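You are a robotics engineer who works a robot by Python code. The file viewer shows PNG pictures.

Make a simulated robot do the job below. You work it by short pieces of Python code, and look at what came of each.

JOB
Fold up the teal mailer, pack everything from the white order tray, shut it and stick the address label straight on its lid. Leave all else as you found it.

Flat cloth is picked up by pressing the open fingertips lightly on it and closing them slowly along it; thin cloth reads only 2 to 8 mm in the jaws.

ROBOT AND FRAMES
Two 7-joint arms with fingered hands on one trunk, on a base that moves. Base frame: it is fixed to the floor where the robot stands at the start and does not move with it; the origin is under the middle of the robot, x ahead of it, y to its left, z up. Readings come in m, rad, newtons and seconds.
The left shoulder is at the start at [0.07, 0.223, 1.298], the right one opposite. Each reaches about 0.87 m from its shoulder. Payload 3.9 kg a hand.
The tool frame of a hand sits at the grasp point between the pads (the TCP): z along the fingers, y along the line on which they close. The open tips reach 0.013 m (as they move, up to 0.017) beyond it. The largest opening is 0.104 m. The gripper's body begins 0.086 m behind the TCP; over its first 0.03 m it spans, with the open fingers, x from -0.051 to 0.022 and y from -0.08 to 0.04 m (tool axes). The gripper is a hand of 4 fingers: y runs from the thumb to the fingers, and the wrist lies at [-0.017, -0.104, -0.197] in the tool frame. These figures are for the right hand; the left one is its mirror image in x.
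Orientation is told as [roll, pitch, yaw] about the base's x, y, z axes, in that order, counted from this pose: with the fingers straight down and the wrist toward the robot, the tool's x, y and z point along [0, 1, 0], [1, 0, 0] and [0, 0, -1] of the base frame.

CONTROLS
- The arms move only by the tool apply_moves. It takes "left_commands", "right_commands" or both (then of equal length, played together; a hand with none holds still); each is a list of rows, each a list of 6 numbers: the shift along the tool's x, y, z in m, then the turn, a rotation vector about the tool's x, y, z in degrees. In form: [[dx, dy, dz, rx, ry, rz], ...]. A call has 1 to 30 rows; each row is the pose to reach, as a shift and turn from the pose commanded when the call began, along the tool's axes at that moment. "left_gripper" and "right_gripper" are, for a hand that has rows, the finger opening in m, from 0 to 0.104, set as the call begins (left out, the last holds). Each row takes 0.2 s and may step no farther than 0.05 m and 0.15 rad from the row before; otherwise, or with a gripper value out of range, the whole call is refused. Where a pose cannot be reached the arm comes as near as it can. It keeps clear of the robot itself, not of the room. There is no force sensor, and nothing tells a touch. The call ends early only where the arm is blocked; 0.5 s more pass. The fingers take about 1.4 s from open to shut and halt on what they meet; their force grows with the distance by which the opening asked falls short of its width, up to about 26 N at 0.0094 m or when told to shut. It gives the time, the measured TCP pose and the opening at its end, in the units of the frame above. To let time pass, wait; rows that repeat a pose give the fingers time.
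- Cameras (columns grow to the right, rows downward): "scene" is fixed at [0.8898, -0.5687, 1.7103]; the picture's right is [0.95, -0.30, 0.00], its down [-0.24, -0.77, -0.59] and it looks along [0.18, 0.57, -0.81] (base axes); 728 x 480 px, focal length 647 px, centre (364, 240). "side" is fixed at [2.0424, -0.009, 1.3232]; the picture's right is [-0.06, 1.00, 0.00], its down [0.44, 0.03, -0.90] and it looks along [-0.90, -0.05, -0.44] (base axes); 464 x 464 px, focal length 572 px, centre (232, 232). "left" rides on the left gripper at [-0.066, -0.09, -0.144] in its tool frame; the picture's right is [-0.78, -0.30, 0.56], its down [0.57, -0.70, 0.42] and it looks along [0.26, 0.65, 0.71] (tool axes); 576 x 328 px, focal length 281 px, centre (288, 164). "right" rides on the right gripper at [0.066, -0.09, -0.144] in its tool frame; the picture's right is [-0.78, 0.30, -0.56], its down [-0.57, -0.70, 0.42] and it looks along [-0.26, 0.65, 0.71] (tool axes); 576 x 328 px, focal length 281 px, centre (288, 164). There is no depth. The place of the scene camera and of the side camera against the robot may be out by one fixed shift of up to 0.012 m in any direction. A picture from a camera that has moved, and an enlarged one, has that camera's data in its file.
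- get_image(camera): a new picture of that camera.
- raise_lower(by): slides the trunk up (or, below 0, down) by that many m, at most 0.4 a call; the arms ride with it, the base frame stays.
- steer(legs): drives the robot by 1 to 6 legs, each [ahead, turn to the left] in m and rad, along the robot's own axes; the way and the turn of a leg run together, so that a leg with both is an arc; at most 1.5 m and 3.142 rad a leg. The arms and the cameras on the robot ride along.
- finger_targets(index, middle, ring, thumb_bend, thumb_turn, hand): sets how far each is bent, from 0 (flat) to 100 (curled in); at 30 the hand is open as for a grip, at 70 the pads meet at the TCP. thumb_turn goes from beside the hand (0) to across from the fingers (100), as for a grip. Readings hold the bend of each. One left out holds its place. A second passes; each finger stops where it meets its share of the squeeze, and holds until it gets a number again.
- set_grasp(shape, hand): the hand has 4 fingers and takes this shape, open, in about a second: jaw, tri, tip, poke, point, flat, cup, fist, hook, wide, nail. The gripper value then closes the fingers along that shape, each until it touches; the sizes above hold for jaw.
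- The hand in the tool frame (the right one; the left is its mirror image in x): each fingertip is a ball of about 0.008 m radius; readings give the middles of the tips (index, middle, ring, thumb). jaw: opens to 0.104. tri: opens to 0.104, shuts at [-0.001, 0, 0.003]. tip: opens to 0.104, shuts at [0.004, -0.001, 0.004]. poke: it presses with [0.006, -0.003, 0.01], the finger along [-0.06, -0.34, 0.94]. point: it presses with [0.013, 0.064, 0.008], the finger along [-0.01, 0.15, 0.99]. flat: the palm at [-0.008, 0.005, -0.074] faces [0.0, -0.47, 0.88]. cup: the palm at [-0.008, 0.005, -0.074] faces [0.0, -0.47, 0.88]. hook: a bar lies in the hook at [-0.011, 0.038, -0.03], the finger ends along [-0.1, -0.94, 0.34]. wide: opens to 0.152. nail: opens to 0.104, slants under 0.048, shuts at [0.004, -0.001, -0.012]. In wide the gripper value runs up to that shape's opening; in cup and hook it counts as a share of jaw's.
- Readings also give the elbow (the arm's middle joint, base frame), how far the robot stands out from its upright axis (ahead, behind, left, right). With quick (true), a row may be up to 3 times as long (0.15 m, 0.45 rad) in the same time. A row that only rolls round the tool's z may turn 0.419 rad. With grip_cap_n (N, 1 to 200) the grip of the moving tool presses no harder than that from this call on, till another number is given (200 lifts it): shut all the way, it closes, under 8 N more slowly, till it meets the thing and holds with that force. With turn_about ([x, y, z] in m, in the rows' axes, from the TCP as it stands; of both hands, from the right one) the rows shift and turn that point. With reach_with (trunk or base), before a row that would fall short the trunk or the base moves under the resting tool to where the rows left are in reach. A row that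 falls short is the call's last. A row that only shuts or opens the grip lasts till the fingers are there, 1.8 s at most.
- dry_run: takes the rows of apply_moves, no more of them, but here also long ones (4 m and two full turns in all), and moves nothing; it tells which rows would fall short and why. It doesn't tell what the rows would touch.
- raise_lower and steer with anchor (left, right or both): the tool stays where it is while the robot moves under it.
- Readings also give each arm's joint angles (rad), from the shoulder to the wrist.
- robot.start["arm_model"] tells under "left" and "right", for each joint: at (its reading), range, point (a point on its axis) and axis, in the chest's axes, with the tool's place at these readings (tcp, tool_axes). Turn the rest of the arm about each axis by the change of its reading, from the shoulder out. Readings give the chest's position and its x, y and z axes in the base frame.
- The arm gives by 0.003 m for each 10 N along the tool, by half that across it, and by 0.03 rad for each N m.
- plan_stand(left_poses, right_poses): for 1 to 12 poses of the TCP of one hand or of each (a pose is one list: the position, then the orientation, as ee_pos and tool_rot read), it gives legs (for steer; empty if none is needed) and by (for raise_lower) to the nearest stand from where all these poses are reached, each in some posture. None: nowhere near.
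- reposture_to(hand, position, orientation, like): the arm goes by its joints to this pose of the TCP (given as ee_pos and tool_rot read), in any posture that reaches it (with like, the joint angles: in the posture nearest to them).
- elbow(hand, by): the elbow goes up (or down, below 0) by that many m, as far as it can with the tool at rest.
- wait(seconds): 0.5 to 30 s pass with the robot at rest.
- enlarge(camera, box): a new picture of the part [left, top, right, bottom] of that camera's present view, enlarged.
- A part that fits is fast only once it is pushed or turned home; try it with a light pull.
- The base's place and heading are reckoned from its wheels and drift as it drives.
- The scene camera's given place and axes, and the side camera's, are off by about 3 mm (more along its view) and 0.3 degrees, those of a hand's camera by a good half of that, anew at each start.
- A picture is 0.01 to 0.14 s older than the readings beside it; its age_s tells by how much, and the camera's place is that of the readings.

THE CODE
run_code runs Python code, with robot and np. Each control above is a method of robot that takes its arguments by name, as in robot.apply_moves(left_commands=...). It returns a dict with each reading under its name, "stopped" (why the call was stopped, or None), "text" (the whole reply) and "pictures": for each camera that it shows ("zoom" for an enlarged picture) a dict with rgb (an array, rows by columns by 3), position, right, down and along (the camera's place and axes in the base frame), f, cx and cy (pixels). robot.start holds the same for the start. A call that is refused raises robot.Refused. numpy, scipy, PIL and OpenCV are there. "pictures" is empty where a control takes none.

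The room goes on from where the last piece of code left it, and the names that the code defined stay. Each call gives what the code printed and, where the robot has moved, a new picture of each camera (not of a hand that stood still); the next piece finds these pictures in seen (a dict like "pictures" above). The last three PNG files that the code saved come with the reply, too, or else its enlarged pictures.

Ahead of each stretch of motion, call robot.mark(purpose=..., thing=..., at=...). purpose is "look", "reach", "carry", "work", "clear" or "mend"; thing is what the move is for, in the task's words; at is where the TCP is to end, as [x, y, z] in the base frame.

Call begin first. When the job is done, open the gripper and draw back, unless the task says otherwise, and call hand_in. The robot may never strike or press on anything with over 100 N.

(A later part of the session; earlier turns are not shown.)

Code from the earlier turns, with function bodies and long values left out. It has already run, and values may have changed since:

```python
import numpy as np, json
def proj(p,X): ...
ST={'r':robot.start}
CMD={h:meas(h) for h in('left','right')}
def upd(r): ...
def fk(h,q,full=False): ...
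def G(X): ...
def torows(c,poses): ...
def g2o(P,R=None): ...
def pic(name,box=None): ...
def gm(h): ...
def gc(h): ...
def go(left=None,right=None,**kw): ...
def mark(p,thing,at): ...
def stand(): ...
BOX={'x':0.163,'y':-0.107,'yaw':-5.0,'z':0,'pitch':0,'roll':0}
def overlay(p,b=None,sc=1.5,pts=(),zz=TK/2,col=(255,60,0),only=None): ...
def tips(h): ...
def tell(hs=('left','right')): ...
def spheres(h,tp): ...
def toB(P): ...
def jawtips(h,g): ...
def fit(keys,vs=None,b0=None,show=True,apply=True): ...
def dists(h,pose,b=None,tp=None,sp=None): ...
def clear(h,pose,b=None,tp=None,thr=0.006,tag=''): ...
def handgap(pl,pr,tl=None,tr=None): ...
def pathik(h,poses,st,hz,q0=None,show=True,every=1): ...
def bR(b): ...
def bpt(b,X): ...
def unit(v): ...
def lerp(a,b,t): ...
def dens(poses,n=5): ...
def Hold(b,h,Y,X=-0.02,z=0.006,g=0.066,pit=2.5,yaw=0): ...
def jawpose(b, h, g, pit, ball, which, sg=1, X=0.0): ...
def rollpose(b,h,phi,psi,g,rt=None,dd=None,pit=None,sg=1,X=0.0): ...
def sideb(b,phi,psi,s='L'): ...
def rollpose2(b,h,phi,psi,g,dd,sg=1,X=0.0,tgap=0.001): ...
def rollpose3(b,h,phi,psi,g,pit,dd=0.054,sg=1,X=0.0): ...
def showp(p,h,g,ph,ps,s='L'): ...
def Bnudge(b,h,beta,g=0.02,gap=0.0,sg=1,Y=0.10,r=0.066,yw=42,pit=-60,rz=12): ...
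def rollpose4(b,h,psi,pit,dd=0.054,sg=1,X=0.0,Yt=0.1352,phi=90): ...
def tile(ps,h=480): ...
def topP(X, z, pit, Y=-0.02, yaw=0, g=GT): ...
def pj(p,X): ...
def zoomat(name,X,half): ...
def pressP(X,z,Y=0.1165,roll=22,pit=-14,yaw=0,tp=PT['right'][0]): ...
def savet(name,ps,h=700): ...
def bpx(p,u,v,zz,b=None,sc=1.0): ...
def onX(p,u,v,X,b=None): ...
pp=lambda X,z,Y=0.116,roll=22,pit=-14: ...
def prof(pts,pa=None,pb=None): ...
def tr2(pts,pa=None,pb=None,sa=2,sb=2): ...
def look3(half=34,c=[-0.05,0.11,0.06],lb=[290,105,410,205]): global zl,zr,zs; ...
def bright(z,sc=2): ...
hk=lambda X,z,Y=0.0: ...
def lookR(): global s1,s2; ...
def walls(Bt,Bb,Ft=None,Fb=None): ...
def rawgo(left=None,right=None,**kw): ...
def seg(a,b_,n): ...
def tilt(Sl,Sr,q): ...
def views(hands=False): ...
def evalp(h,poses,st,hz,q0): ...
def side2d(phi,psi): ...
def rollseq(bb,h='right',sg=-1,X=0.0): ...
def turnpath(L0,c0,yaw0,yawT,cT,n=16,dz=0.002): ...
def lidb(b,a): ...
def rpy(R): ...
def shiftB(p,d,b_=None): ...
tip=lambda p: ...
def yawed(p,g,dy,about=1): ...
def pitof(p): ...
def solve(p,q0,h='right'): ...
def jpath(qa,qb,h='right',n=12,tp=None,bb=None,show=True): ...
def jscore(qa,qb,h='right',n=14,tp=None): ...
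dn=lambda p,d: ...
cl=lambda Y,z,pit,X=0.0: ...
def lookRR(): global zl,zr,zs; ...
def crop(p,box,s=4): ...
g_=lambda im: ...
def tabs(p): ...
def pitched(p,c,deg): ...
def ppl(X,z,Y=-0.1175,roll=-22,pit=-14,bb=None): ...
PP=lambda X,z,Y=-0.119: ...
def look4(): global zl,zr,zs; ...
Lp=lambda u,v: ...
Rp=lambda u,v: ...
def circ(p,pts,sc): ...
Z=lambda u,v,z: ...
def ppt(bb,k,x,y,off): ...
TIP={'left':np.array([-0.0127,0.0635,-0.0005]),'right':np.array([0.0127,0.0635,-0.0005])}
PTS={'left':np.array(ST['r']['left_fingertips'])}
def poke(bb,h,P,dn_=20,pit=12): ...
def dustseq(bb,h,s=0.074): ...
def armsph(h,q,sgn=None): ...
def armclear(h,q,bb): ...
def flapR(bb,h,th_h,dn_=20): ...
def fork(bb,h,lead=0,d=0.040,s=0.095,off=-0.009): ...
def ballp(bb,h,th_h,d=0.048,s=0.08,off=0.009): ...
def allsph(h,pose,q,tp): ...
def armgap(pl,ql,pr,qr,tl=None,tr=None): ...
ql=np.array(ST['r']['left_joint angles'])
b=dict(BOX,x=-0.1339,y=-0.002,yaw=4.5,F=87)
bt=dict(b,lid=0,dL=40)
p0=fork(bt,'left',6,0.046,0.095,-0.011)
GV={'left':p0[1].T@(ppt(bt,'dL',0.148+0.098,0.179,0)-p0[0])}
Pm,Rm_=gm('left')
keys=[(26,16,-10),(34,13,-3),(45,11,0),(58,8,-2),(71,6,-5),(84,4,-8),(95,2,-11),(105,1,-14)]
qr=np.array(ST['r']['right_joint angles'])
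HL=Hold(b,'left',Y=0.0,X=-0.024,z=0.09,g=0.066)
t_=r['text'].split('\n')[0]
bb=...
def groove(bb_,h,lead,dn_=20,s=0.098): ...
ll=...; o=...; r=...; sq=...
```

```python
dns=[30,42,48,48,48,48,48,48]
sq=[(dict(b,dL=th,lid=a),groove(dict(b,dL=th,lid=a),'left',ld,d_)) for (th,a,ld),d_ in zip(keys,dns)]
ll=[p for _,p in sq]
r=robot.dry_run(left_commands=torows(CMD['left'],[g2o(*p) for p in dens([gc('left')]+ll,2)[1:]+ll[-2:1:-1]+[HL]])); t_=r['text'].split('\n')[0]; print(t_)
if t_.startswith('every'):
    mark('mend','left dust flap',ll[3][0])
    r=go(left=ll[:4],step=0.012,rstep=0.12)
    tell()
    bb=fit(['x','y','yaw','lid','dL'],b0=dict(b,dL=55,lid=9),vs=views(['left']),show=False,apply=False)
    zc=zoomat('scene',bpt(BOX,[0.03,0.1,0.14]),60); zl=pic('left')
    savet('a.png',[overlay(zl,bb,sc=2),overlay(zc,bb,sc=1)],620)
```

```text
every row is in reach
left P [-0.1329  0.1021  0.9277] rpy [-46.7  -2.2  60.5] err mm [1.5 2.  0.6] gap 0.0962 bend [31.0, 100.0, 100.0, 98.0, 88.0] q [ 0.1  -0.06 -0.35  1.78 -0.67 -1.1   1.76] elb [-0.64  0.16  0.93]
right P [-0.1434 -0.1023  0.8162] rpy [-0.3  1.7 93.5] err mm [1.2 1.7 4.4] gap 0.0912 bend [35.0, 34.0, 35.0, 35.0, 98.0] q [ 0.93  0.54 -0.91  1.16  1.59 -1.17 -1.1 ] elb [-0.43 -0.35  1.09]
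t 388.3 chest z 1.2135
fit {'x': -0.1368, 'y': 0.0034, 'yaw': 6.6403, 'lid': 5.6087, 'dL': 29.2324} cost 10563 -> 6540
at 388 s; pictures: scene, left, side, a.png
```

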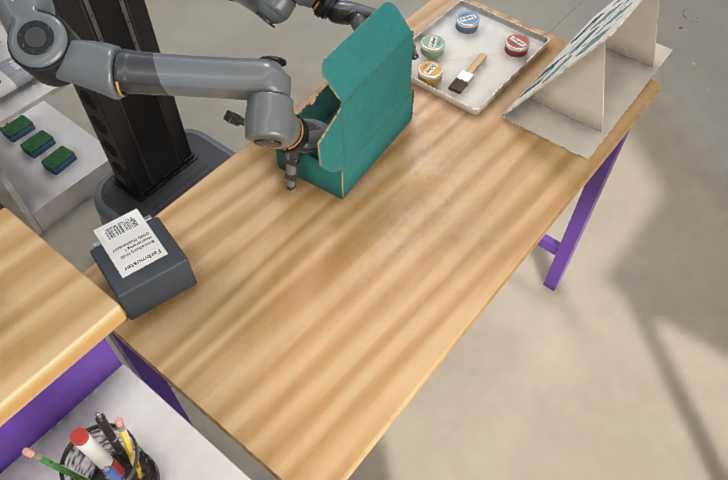

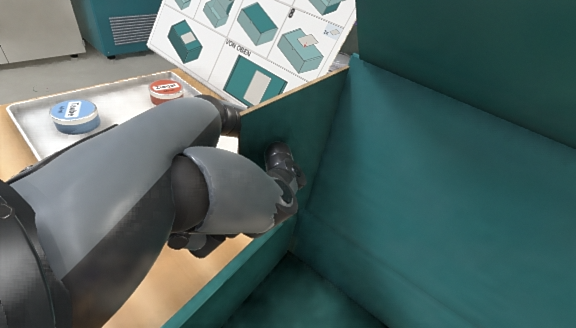

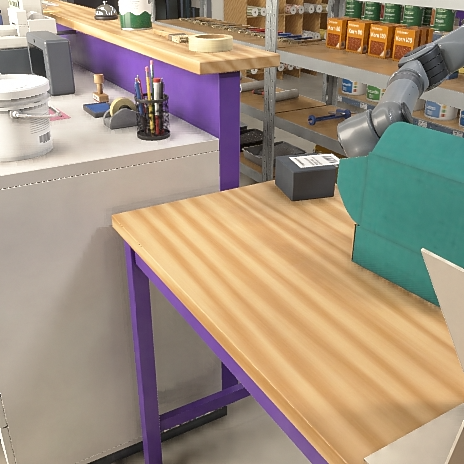

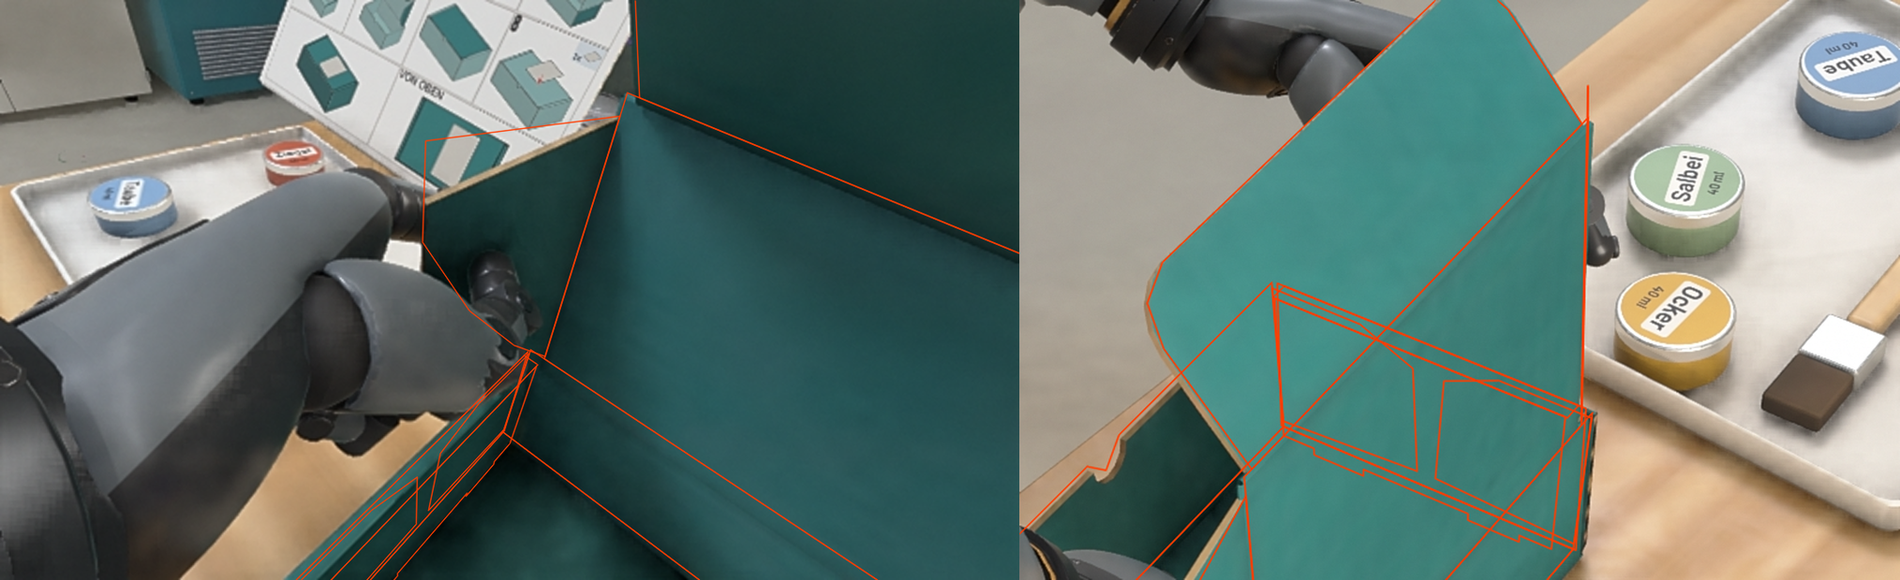

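```python
def flapang(p,bb_,k,u,v):
    sg=1 if k=='dL' else -1; best=[]
    for th in np.arange(-10,150,1.0):
        b2=dict(bb_); b2[k]=th; A_=proj(p,ppt(b2,k,0.281,sg*0.113,0)); B_=proj(p,ppt(b2,k,0.258,sg*0.179,0)); d=unit(B_-A_); w=np.array([u,v])-A_
        if w@d>0: best.append((abs(w[0]*d[1]-w[1]*d[0]),th))
    return min(best)
print(flapang(zl,bb,'dL',430*576/1019,203*576/1019))
b=dict(BOX,x=bb['x'],y=bb['y'],yaw=bb['yaw'],F=87); BOX.update(b)
sq=[(dict(b,dL=th,lid=a),groove(dict(b,dL=th,lid=a),'left',ld,48)) for th,a,ld in ((71,5,-5),(84,3,-8),(95,1,-11),(106,0,-14))]
ll=[p for _,p in sq]
o=pathik('left',dens([gc('left')]+ll,2),stand(),1.214,show=False); print(armgap(ll[-1],o[-1][0],gm('right'),np.array(ST['r']['right_joint angles'])),np.round(o[-1][0],2))
r=robot.dry_run(left_commands=torows(CMD['left'],[g2o(*p) for p in dens([gc('left')]+ll,2)[1:]])); t_=r['text'].split('\n')[0]; print(t_)
```

```text
(np.float64(0.4087133690106626), np.float64(64.0))
(0.009, 'arm0', 'arm2') [ 0.61 -0.18 -0.43  1.19 -0.77 -1.78  2.42]
every row is in reach
at 388 s; pictures: scene, side
```

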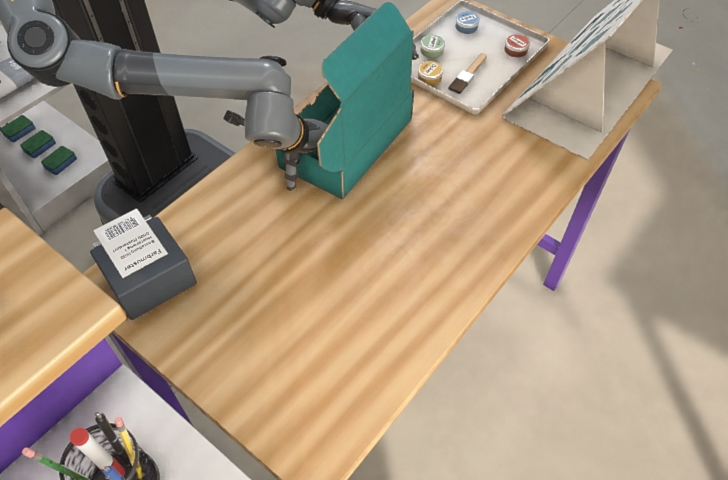

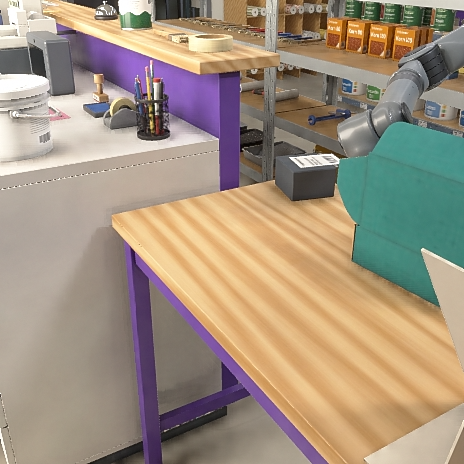

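```python
sq=[(dict(b,dL=th,lid=a),groove(dict(b,dL=th,lid=a),'left',ld,d_)) for th,a,ld,d_ in ((74,4,-8,47),(85,3,-12,46),(95,1,-16,45),(104,0,-20,44))]
ll=[p for _,p in sq]
o=pathik('left',dens([gc('left')]+ll,2),stand(),1.214,show=False); g_a=armgap(ll[-1],o[-1][0],gm('right'),np.array(ST['r']['right_joint angles'])); print(g_a)
clear('left',ll[-1],sq[-1][0],tp=PTS['left'],thr=0.01)
if g_a[0]>0.025:
    mark('work','left dust flap',ll[-1][0])
    r=go(left=ll,step=0.012,rstep=0.12)
    tell()
    bb=fit(['x','y','yaw','lid'],b0=dict(b,dL=105,lid=0),show=False,apply=False)
    zl=pic('left'); zr=pic('right')
    savet('a.png',[overlay(zl,bb,sc=2),overlay(zr,bb,sc=2)],540)
```

```text
(0.042, 'arm0', 'arm2')
 left dL/idx1:-3 dL/idx2:2 dL/idx3:2 dL/idxT:0 dL/mid1:8 dL/mid2:9 dL/thT:8
left P [-0.1074  0.0606  0.9357] rpy [-43.    0.9  90.4] err mm [ 2.9  1.8 -0.9] gap 0.0 bend [27.0, 100.0, 100.0, 100.0, 87.0] q [ 0.53 -0.04 -0.56  1.36 -0.68 -1.69  2.4 ] elb [-0.53  0.14  0.98]
right P [-0.1439 -0.1021  0.8167] rpy [-0.3  1.3 93.9] err mm [0.8 1.9 4.9] gap 0.0899 bend [35.0, 36.0, 35.0, 36.0, 98.0] q [ 0.93  0.54 -0.91  1.16  1.6  -1.17 -1.1 ] elb [-0.43 -0.35  1.08]
t 390.0 chest z 1.2142
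fit {'x': -0.1374, 'y': 0.0004, 'yaw': 7.6137, 'lid': -1.1995} cost 2525 -> 1990
at 390 s; pictures: scene, left, side, a.png
```

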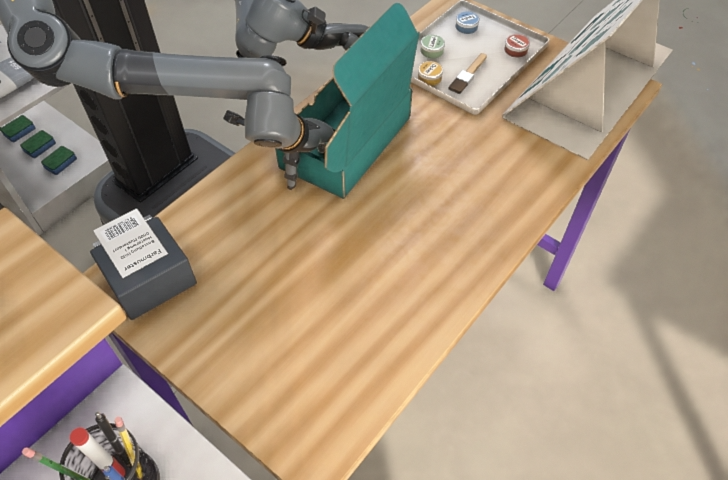

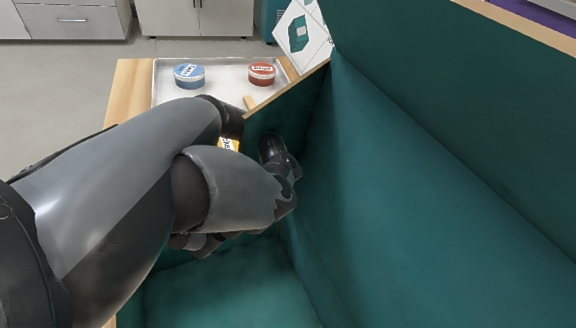

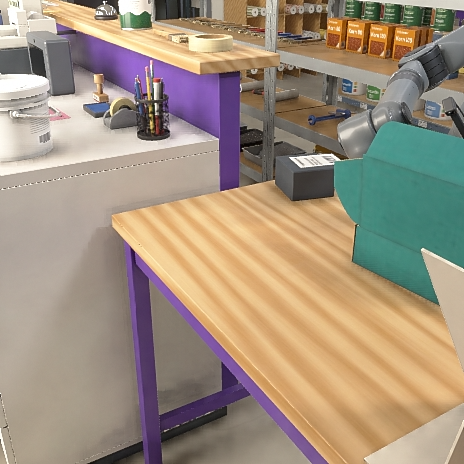

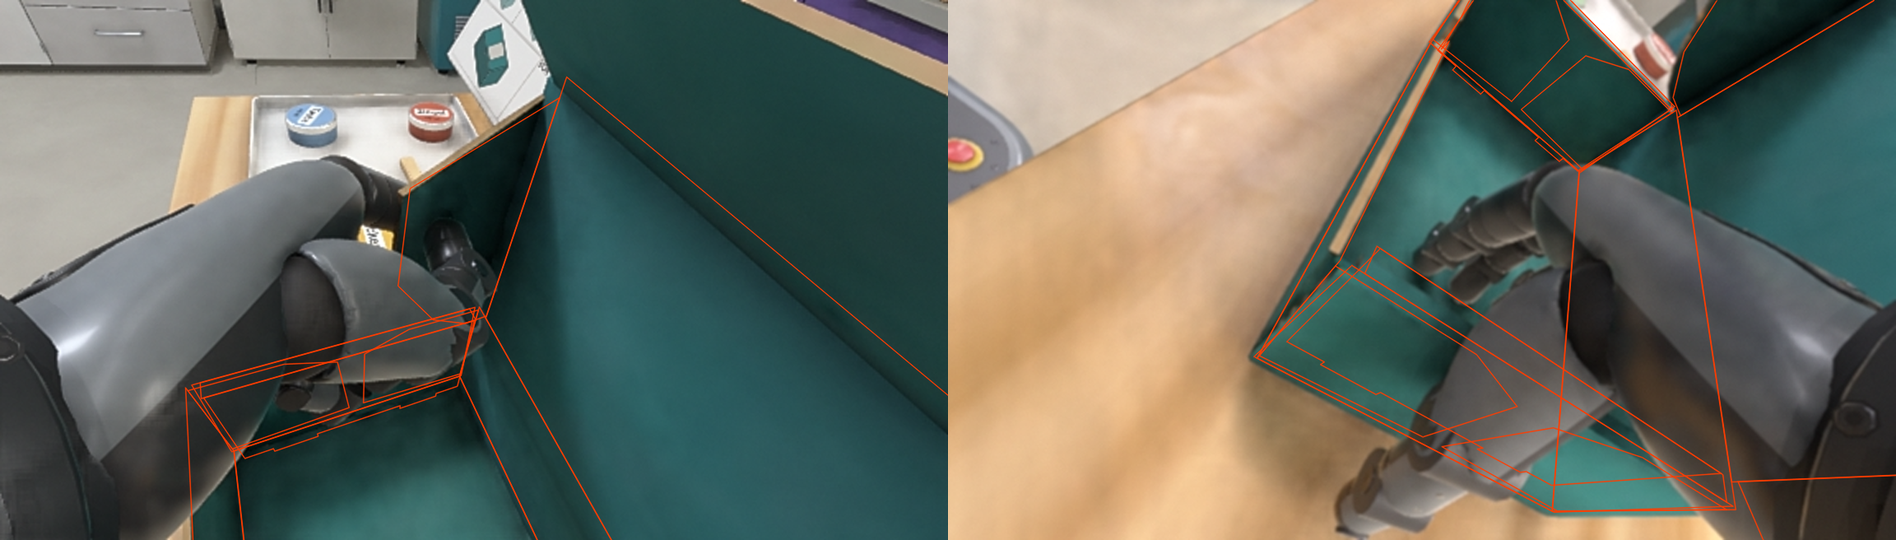

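```python
b=dict(b,x=bb['x'],y=0.002,yaw=7.3,lid=0); BOX.update(b)
rel=[groove(dict(b,dL=th,lid=a),'left',ld,d_) for th,a,ld,d_ in ((88,1,-14,46),(70,2,-10,48),(53,3,-6,50))]
b55=dict(b,dL=55,lid=2)
out1=(rel[-1][0]-0.058*rel[-1][1][:,2],rel[-1][1])
HL=Hold(b,'left',Y=0.042,X=-0.028,z=0.0045,g=0.09,pit=2.5,yaw=-84)
HLa=(HL[0]+bR(b)@np.array([-0.012,0.0,0.10]),HL[1])
mid=lerp(out1,HLa,0.5); mid=(mid[0]+bR(b)@np.array([-0.02,0.01,0.005]),mid[1])
tO=jawtips('left',0.104)
for p in dens([rel[-1],out1,mid],3): print(np.round(toB(p[0]),3),end=' '); clear('left',p,b55,tp=PTS['left'],thr=0.015)
print('jaw')
for p in dens([mid,HLa,HL],3): print(np.round(toB(p[0]),3),handgap(p,gm('right'),tO,None)[0],end=' '); clear('left',p,b55,tp=jawtips('left',0.095),thr=0.012)
rows=rel+dens([rel[-1],out1,mid,HLa,HL],3)[1:]
o=pathik('left',rows,stand(),1.214,show=False); print([armclear('left',q,b55) for q,e,m in o[-7::2]], np.round(o[-1][0],2))
r=robot.dry_run(left_commands=torows(CMD['left'],[g2o(*p) for p in rows])); t_=r['text'].split('\n')[0]; print(t_)
```

```text
[0.007 0.11  0.131]  left dL/idx1:-1 dL/idx2:4 dL/idx3:9 dL/idxT:9 dL/mid1:9 dL/mid2:10 dL/th3:12 dL/thT:4
[-0.002  0.118  0.146]  left dL/idx1:8 dL/idx2:9 dL/idx3:11 dL/idxT:11 dL/th3:11 dL/thT:2
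[-0.011  0.126  0.161]  left dL/idx2:14 dL/idx3:13 dL/idxT:13 dL/thT:9
[-0.02   0.135  0.176]  left 
[-0.033  0.131  0.167]  left dL/idx2:1 dL/idx3:-7 dL/idxT:-8
[-0.046  0.128  0.157]  left dL/idx2:14 dL/idx3:14
[-0.058  0.124  0.148]  left 
jaw
[-0.058  0.124  0.148] 0.151  left dL/ring1:11 dL/ring2:9 dL/ring3:9
[-0.058  0.114  0.136] 0.12  left 
[-0.057  0.104  0.123] 0.096  left 
[-0.056  0.093  0.111] 0.075  left 
[-0.052  0.093  0.077] 0.06  left F/idx2:11 F/idx3:9 F/idxT:8
[-0.048  0.093  0.044] 0.053  left F/idx1:9 F/idx2:10 F/idx3:10 F/idxT:10
[-0.044  0.093  0.011] 0.05  left base/idx2:10 base/idx3:2 base/idxT:-6 base/mid2:7 base/mid3:0 base/midT:-7 base/ring3:4 base/ringT:-3 F/idx1:11 eFL/th1:5 oL/th1:4 sL/th1:4 iL/th1:11 table/idx3:5 table/idxT:-3 table/mid2:10 table/mid3:3 table/midT:-4 table/ring3:7 table/ringT:0 table/thT:4
[('dL', 0, 0.192), ('tuck', 0, 0.13), ('dL', 0, 0.073), ('dL', 0, 0.03)] [ 0.6   0.75 -0.75  1.61  1.33 -1.1  -0.7 ]
every row is in reach
at 390 s; pictures: scene, side
```

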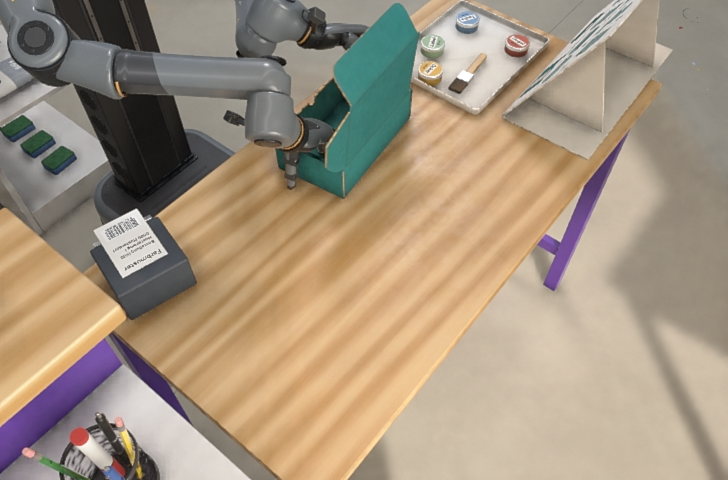

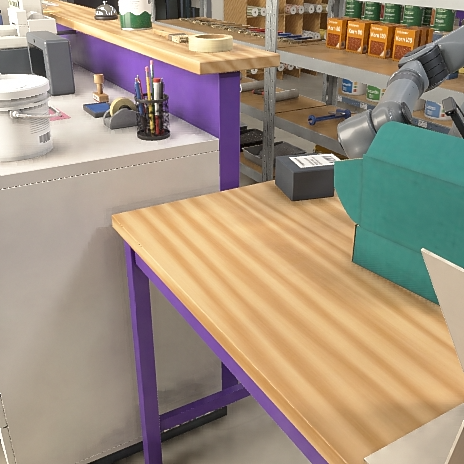

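```python
def lerpT(a,c,t,tip):
    R=lerp(a,c,t)[1]; P=(a[0]+a[1]@tip)*(1-t)+(c[0]+c[1]@tip)*t; return (P-R@tip,R)
def segT(a,c,n,tip): return [lerpT(a,c,t,tip) for t in np.linspace(0,1,n+1)[1:]]
HL=Hold(b,'left',Y=0.043,X=-0.024,z=0.0045,g=0.09,pit=2.5,yaw=-85)
HLa=(HL[0]+bR(b)@np.array([-0.008,0.0,0.105]),HL[1])
out1=(rel[-1][0]-0.06*rel[-1][1][:,2]+bR(b)@np.array([-0.012,0,-0.004]),rel[-1][1])
tI=TIP['left']
rot=segT(out1,HLa,17,tI)
rot=[(p[0]+bR(b)@np.array([-0.012*np.sin(np.pi*(i+1)/17),0,0.012*np.sin(np.pi*(i+1)/17)]),p[1]) for i,p in enumerate(rot)]
rows=rel+seg(rel[-1],out1,2)+rot
worst=[min((float(d.min()),k) for k,d in dists('left',p,b55,PTS['left'])[1].items()) for p in rows[3:]]; print([(round(w[0],3),w[1]) for w in worst])
print([handgap(p,gm('right'),PTS['left'],None)[0] for p in rows[::3]])
r=robot.dry_run(left_commands=torows(CMD['left'],[g2o(*p) for p in rows+[HL]])); t_=r['text'].split('\n')[0]; print(t_)
if t_.startswith('every') and min(w[0] for w in worst)>0.002:
    mark('clear','left dust flap',HLa[0])
    r=go(left=rows,step=0.035,rstep=0.145)
    r=upd(robot.set_grasp(shape='jaw',hand='left'))
    tell()
    bb=fit(['x','y','yaw','lid','dL'],b0=b55,vs=views(['right']),show=False,apply=False)
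    zl=pic('left'); zr=pic('right')
    savet('a.png',[overlay(zl,bb,sc=2),overlay(zr,bb,sc=2)],540)
```

```text
[(0.008, 'dL'), (0.017, 'dL'), (0.013, 'dL'), (0.013, 'dL'), (0.017, 'dL'), (0.024, 'dL'), (0.032, 'dL'), (0.04, 'dL'), (0.047, 'dL'), (0.055, 'dL'), (0.063, 'dL'), (0.062, 'dL'), (0.053, 'dL'), (0.047, 'dL'), (0.043, 'dL'), (0.044, 'dL'), (0.047, 'F'), (0.04, 'F'), (0.034, 'F')]
[0.129, 0.201, 0.215, 0.189, 0.164, 0.137, 0.11, 0.083]
every row is in reach
left P [-0.1939  0.0915  0.9168] rpy [  0.1   2.3 -77.7] err mm [ 2.6  1.7 -0. ] gap 0.093 bend [31.0, 33.0, 36.0, 36.0, 97.0] q [ 0.78  0.95 -0.79  1.77  1.53 -1.14 -0.59] elb [-0.49  0.38  1.12]
right P [-0.145  -0.102   0.8158] rpy [-0.2  1.5 93.8] err mm [-0.4  2.1  4. ] gap 0.0894 bend [35.0, 35.0, 35.0, 36.0, 98.0] q [ 0.93  0.54 -0.91  1.16  1.59 -1.17 -1.1 ] elb [-0.43 -0.35  1.08]
t 396.1 chest z 1.2142
fit {'x': -0.1369, 'y': -0.0009, 'yaw': 7.538, 'lid': 3.1888, 'dL': 80.6094} cost 5757 -> 4137
at 399 s; pictures: scene, left, side, a.png
```

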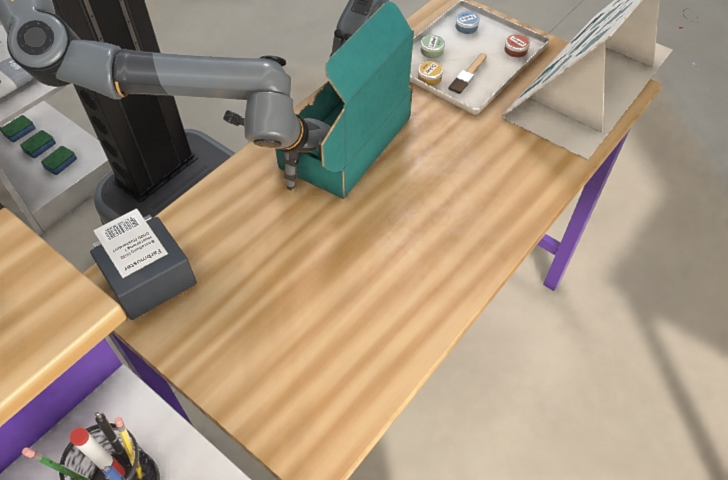

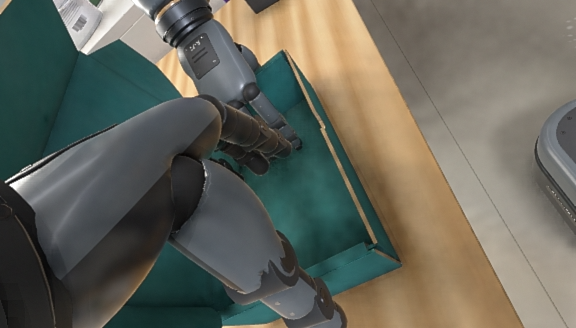

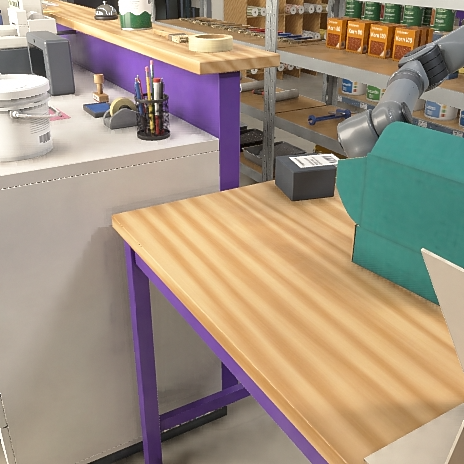

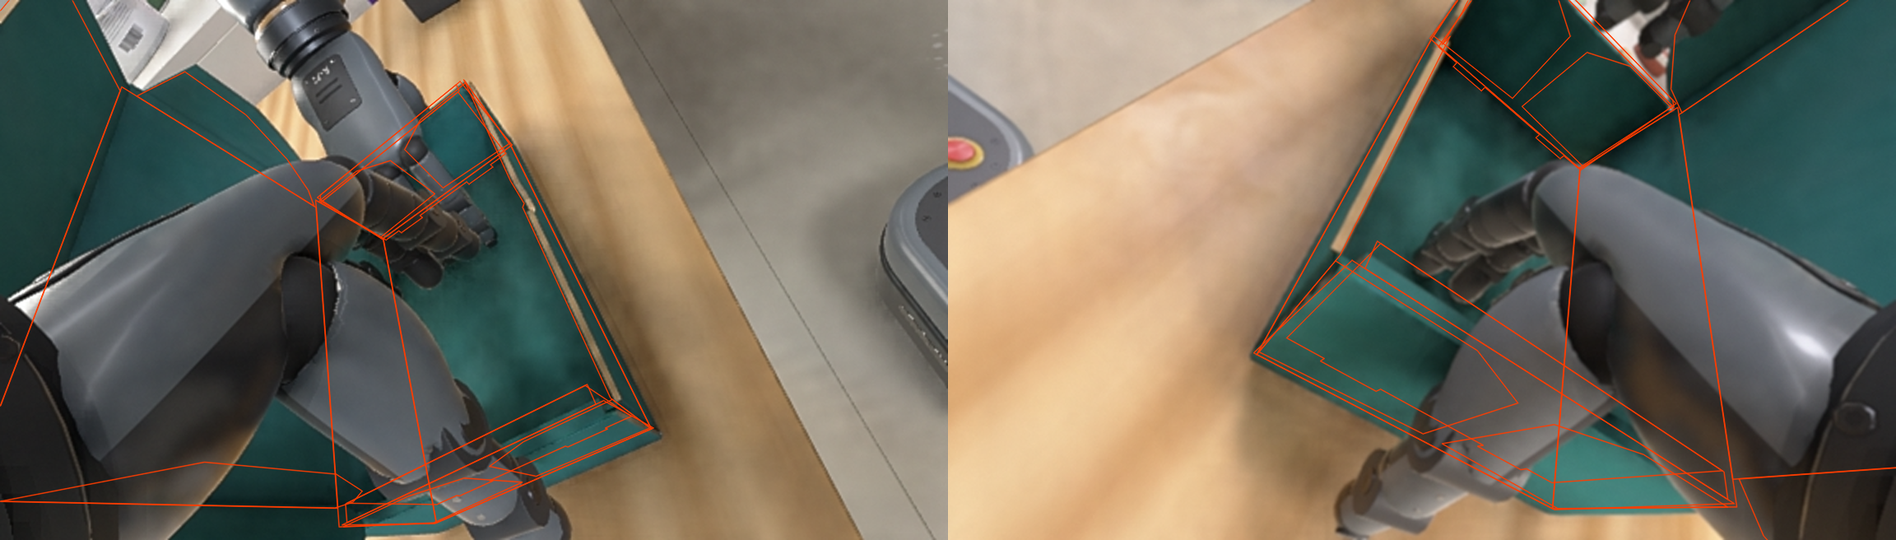

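```python
b=dict(BOX,x=-0.137,y=0.0005,yaw=7.4,lid=3,dL=55,dR=-2); BOX.update(b)
PTS['right']=PTS['left']*np.array([-1,1,1]); TIP['right']=PTS['right'][0].copy()
HL=Hold(b,'left',Y=0.044,X=-0.024,z=0.0045,g=0.09,pit=2.5,yaw=-85)
keysR=[(-2,3,4),(10,9,8),(22,13,8),(34,12,4),(45,10,0),(58,7,-3),(74,4,-8),(85,2,-12),(95,0,-16),(105,-2,-20)]
sqR=[(dict(b,dR=th,lid=a),groove(dict(b,dR=th,lid=a),'right',ld,48 if th<80 else 45)) for th,a,ld in keysR]
G0=sqR[0][1]; G0=(G0[0]-0.003*G0[1][:,2],G0[1]); Gp=(G0[0]-0.065*G0[1][:,2],G0[1])
Ra=gc('right'); Ru=(Ra[0]+np.array([0,0,0.10]),Ra[1]); Ru2=(Ru[0]+bR(b)@np.array([0,-0.05,0.025]),Ru[1])
print(np.round(toB(Gp[0]+Gp[1]@TIP['right']),3),np.round(toB(Ru2[0]+Ru2[1]@TIP['right']),3))
tr2_=segT(Ru2,Gp,13,TIP['right'])
tr2_=[(p[0]+bR(b)@np.array([-0.02,-0.05,0.0])*np.sin(np.pi*(i+1)/13),p[1]) for i,p in enumerate(tr2_)]
def worst(h,rows,bb_,tp): return [(round(w[0],3),w[1]) for w in [min((float(d.min()),k) for k,d in dists(h,p,bb_,tp)[1].items()) for p in rows]]
print(worst('right',[Ru,Ru2],b,jawtips('right',0.09)))
print(worst('right',[Ru2]+tr2_+seg(Gp,G0,4),b,PTS['right']))
rowsR=seg(Ra,Ru,2)+[Ru2]+tr2_[1::2]+[Gp,G0]+[p for _,p in sqR[1:]]
o=pathik('right',rowsR,stand(),1.214,show=False); ol=pathik('left',[HL],stand(),1.214,show=False)
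print([armgap(HL,ol[0][0],p,q,jawtips('left',0.09),PTS['right']) for p,(q,e,m) in list(zip(rowsR,o))[-3:]])
print([armclear('right',q,b) for q,e,m in o[2:12:2]])
r=robot.dry_run(right_commands=torows(CMD['right'],[g2o(*p) for p in rowsR])); print(r['text'].split('\n')[0])
```

```text
[ 0.1   -0.197  0.191] [-0.03  -0.088  0.134]
[(0.032, 'tuck'), (0.031, 'tuck')]
[(0.031, 'tuck'), (0.048, 'dR'), (0.049, 'dR'), (0.055, 'dR'), (0.066, 'dR'), (0.065, 'dR'), (0.058, 'dR'), (0.051, 'dR'), (0.044, 'dR'), (0.035, 'dR'), (0.026, 'dR'), (0.018, 'dR'), (0.014, 'dR'), (0.019, 'dR'), (0.013, 'dR'), (0.007, 'dR'), (0.003, 'dR'), (-0.001, 'dR')]
[(0.052, 'arm2', 'arm1'), (0.02, 'arm2', 'arm1'), (-0.011, 'arm2', 'arm1')]
[('tuck', 1, 0.119), ('counter', 0, 0.163), ('counter', 0, 0.121), ('counter', 0, 0.155), ('tuck', 1, 0.155)]
every row is in reach
at 402 s; pictures: scene, side
```

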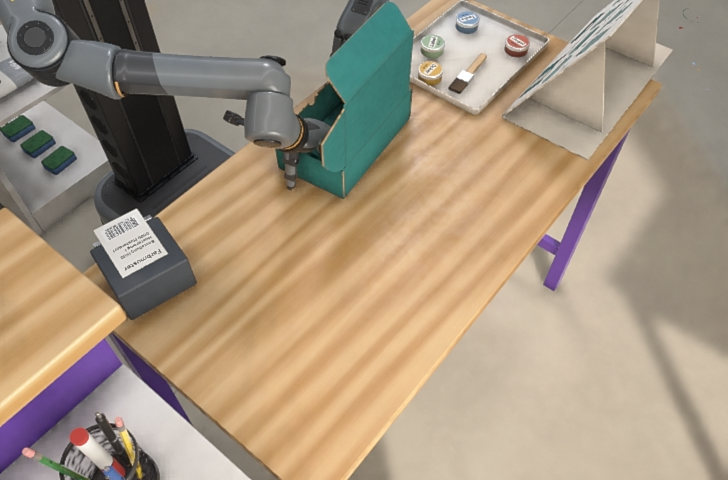

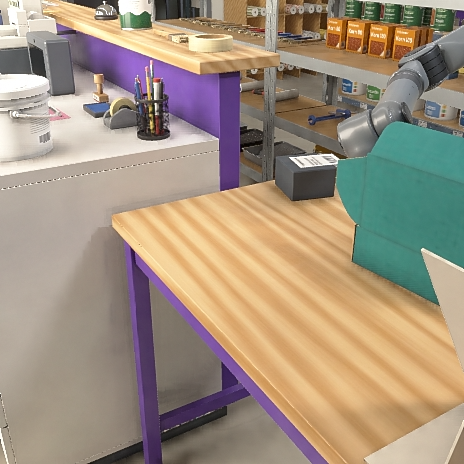

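```python
La=gc('left'); HLm=(HL[0]+np.array([0,0,0.07]),HL[1]); HLu=(HL[0]+np.array([0,0,0.012]),HL[1])
ll=[HLm]+seg(HLm,HLu,2)+[HL]*5
rr=[Ra]*4+seg(Ra,Ru,3)+[lerp(Ru,Ru2,0.8)]
mark('reach','right dust flap',G0[0])
r=rawgo(left=ll,right=rr,left_gripper=0.09)
if not r.get('stopped'):
    r=upd(robot.set_grasp(shape='point',hand='right'))
    print(np.round(ST['r']['right_fingertips'],4))
    r=go(right=tr2_,step=0.035,rstep=0.145)
    tell(); print(np.round(ST['r']['right_fingertips'],4))
    bb=fit(['x','y','yaw','lid','dR'],b0=b,show=False,apply=False)
    zl=pic('left'); zr=pic('right')
    savet('a.png',[overlay(zl,bb,sc=2),overlay(zr,bb,sc=2)],540)
```

```text
[[ 0.0128  0.0698 -0.0028]
 [-0.0112 -0.0077 -0.0501]
 [-0.0307 -0.0116 -0.0561]
 [ 0.0214  0.0399 -0.0207]]
left P [-0.1858  0.09    0.8156] rpy [  0.4   1.1 -77.7] err mm [ 2.7 -0.2  3.8] gap 0.0908 bend [38.0, 34.0, 41.0, 34.0, 98.0] q [ 0.72  0.82 -0.88  1.57  1.48 -1.   -0.75] elb [-0.5   0.36  1.08]
right P [-0.077  -0.1981  0.9832] rpy [42.1 -0.1  5.4] err mm [-1.1 -0.6 -0.2] gap 0.0 bend [29.0, 100.0, 100.0, 99.0, 88.0] q [ 0.79  1.03 -0.77  1.58  1.55 -0.7   0.62] elb [-0.5  -0.47  1.13]
t 409.3 chest z 1.2139
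[[ 0.013   0.0632  0.    ]
 [-0.0111 -0.0073 -0.0563]
 [-0.03   -0.0101 -0.0609]
 [ 0.0176  0.0306 -0.0258]]
fit {'x': -0.1351, 'y': -0.0062, 'yaw': 8.3612, 'lid': 3.4637, 'dR': 2.2049} cost 3425 -> 1899
at 409 s; pictures: scene, right, left, side, a.png
```

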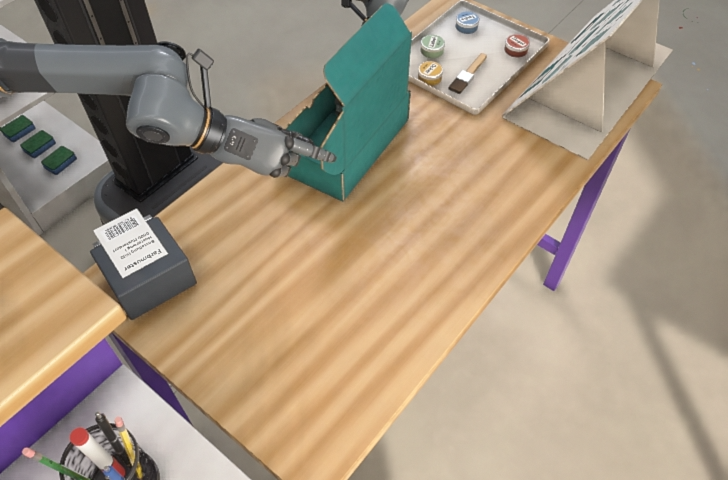

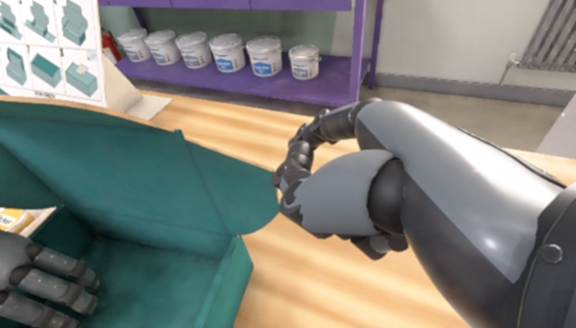

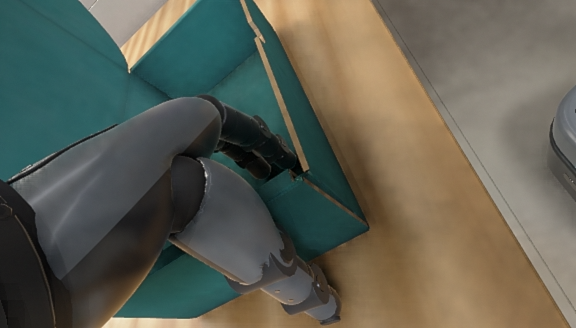

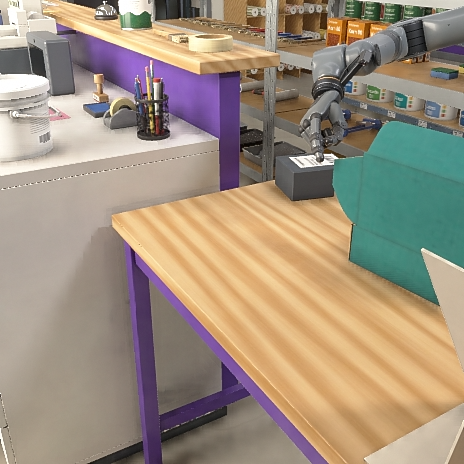

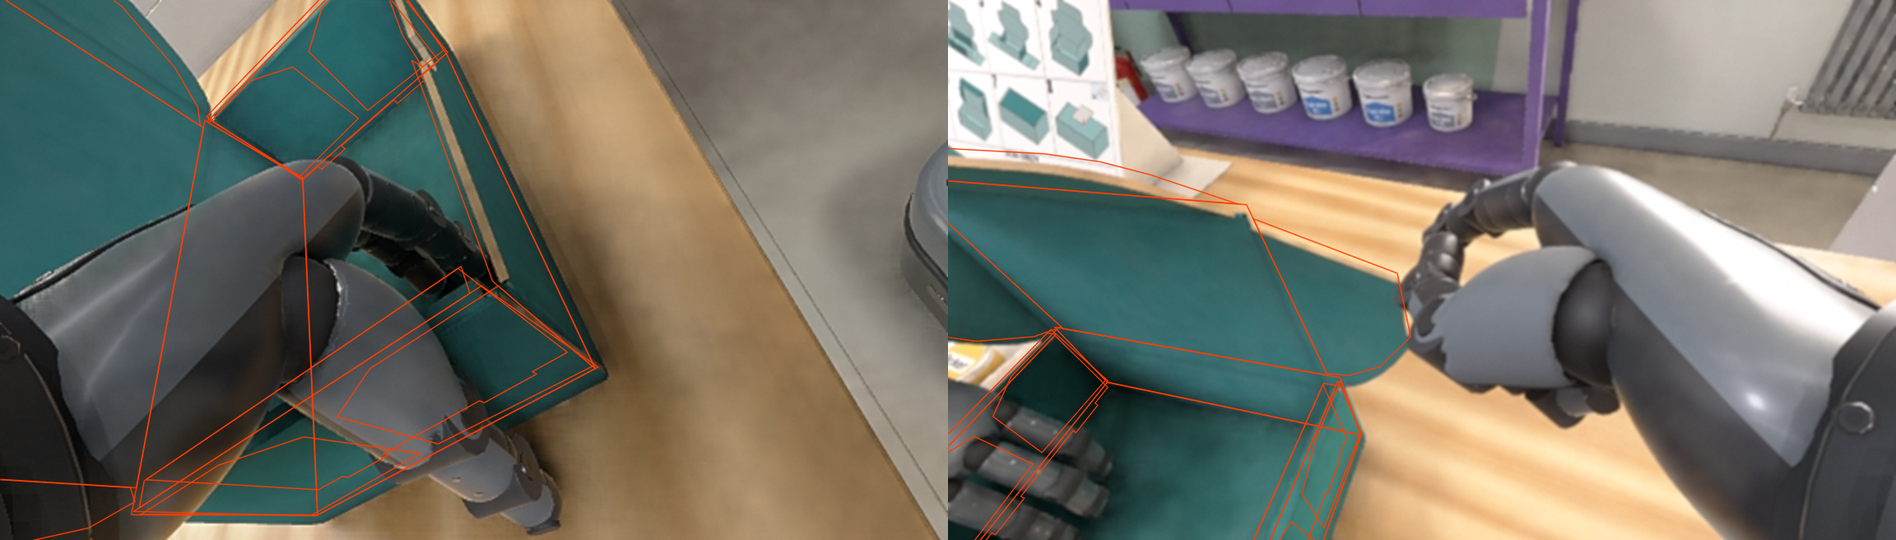

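```python
b=dict(bb,dL=55); BOX.update(b)
C=ppt(b,'dR',0.258,-0.179,0)
z1=zoomat('right',C,40); z2=zoomat('side',C,40); z3=zoomat('scene',C,40)
pts=[(C,0.0004,(255,0,0)),(ppt(b,'dR',0.21,-0.179,0),0.0004,(255,0,0)),(ppt(b,'dR',0.281,-0.113,0),0.0004,(255,0,0)),(tips('right')[0],0.008,(255,255,0)),(tips('right')[3],0.008,(0,255,255))]
savet('a.png',[circ(z1,pts,1),circ(z2,pts,1),circ(z3,pts,1)],440)
print([z['rgb'].shape for z in (z1,z2,z3)])
```

```text
[(328, 576, 3), (464, 464, 3), (480, 728, 3)]
at 409 s; pictures: a.png
```

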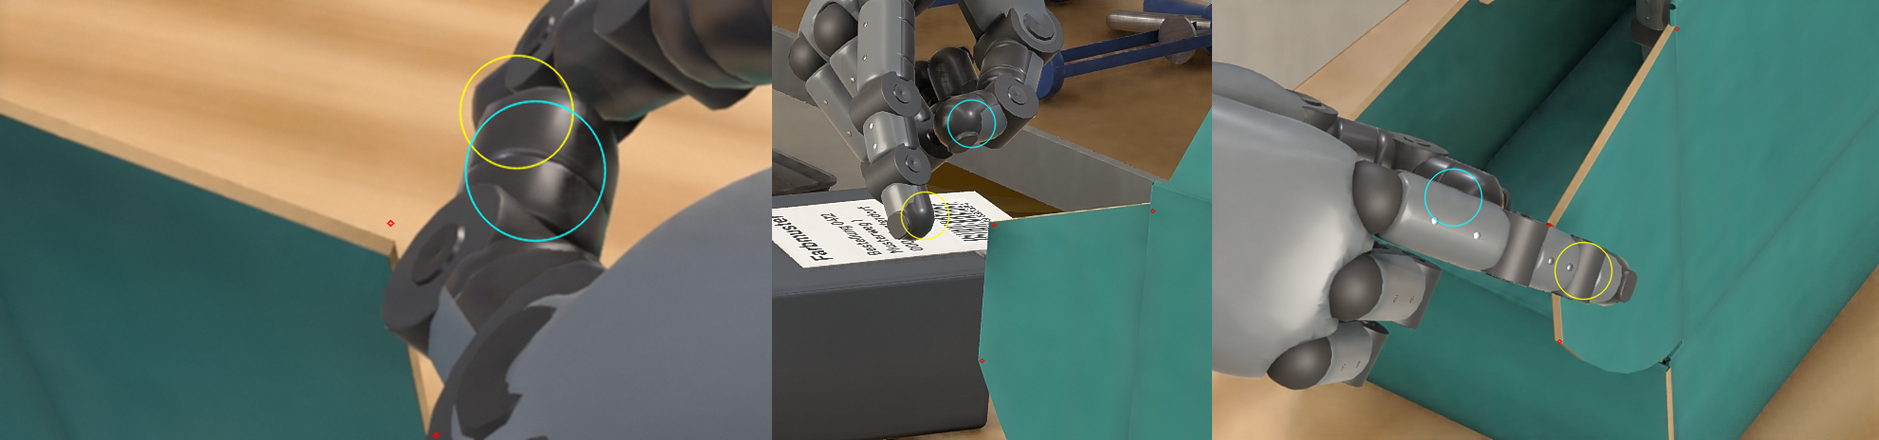

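```python
PTS['right']=np.array(ST['r']['right_fingertips']); TIP['right']=PTS['right'][0].copy()
OFF={'right':np.array([-0.004,0.003]),'left':np.array([-0.002,0.0])}
def bh(bb_,h): return dict(bb_,x=bb_['x']+OFF[h][0],y=bb_['y']+OFF[h][1])
br=bh(b,'right')
keysR=[(2,3.5,2),(11,9,7),(22,12,8),(34,11,4),(45,9,0),(58,7,-3)]
sqR=[(dict(br,dR=th,lid=a),groove(dict(br,dR=th,lid=a),'right',ld,48)) for th,a,ld in keysR]
G0=sqR[0][1]; G0=(G0[0]-0.003*G0[1][:,2]-0.002*G0[1][:,1],G0[1]); G1=(G0[0]-0.035*G0[1][:,2]-0.001*G0[1][:,1],G0[1])
print(worst('right',seg(gc('right'),G1,2)+seg(G1,G0,3),br,PTS['right']))
rows=seg(gc('right'),G1,2)+seg(G1,G0,2)+dens([G0]+[p for _,p in sqR[1:]],2)[1:]
r=robot.dry_run(right_commands=torows(CMD['right'],[g2o(*p) for p in rows])); t_=r['text'].split('\n')[0]; print(t_)
if t_.startswith('every'):
    mark('work','right dust flap',rows[-1][0])
    r=go(right=rows,step=0.02,rstep=0.145)
    tell()
    bb=fit(['x','y','yaw','lid','dR'],b0=dict(b,dR=58,lid=6),show=False,apply=False)
    zl=pic('left'); zr=pic('right')
    savet('a.png',[overlay(zl,bb,sc=2),overlay(zr,bh(bb,'right'),sc=2)],540)
```

```text
[(0.013, 'dR'), (0.008, 'dR'), (0.006, 'dR'), (0.002, 'dR'), (-0.003, 'dR')]
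every row is in reach
left P [-0.1855  0.0896  0.8157] rpy [  0.4   1.3 -77.6] err mm [ 3.1 -0.6  3.9] gap 0.0888 bend [37.0, 35.0, 41.0, 36.0, 98.0] q [ 0.72  0.82 -0.88  1.57  1.48 -1.   -0.75] elb [-0.49  0.36  1.08]
right P [-0.1179 -0.1023  0.9269] rpy [ 45.5  -2.5 -46.7] err mm [-1.1  0.8 -1.3] gap 0.0959 bend [30.0, 100.0, 100.0, 100.0, 87.0] q [ 0.31  0.3  -0.65  1.76 -0.35 -1.15  1.95] elb [-0.57 -0.32  0.95]
t 411.8 chest z 1.2142
fit {'x': -0.1346, 'y': -0.0044, 'yaw': 9.2992, 'lid': 5.9809, 'dR': 58.8099} cost 1733 -> 1513
at 412 s; pictures: scene, right, side, a.png
```

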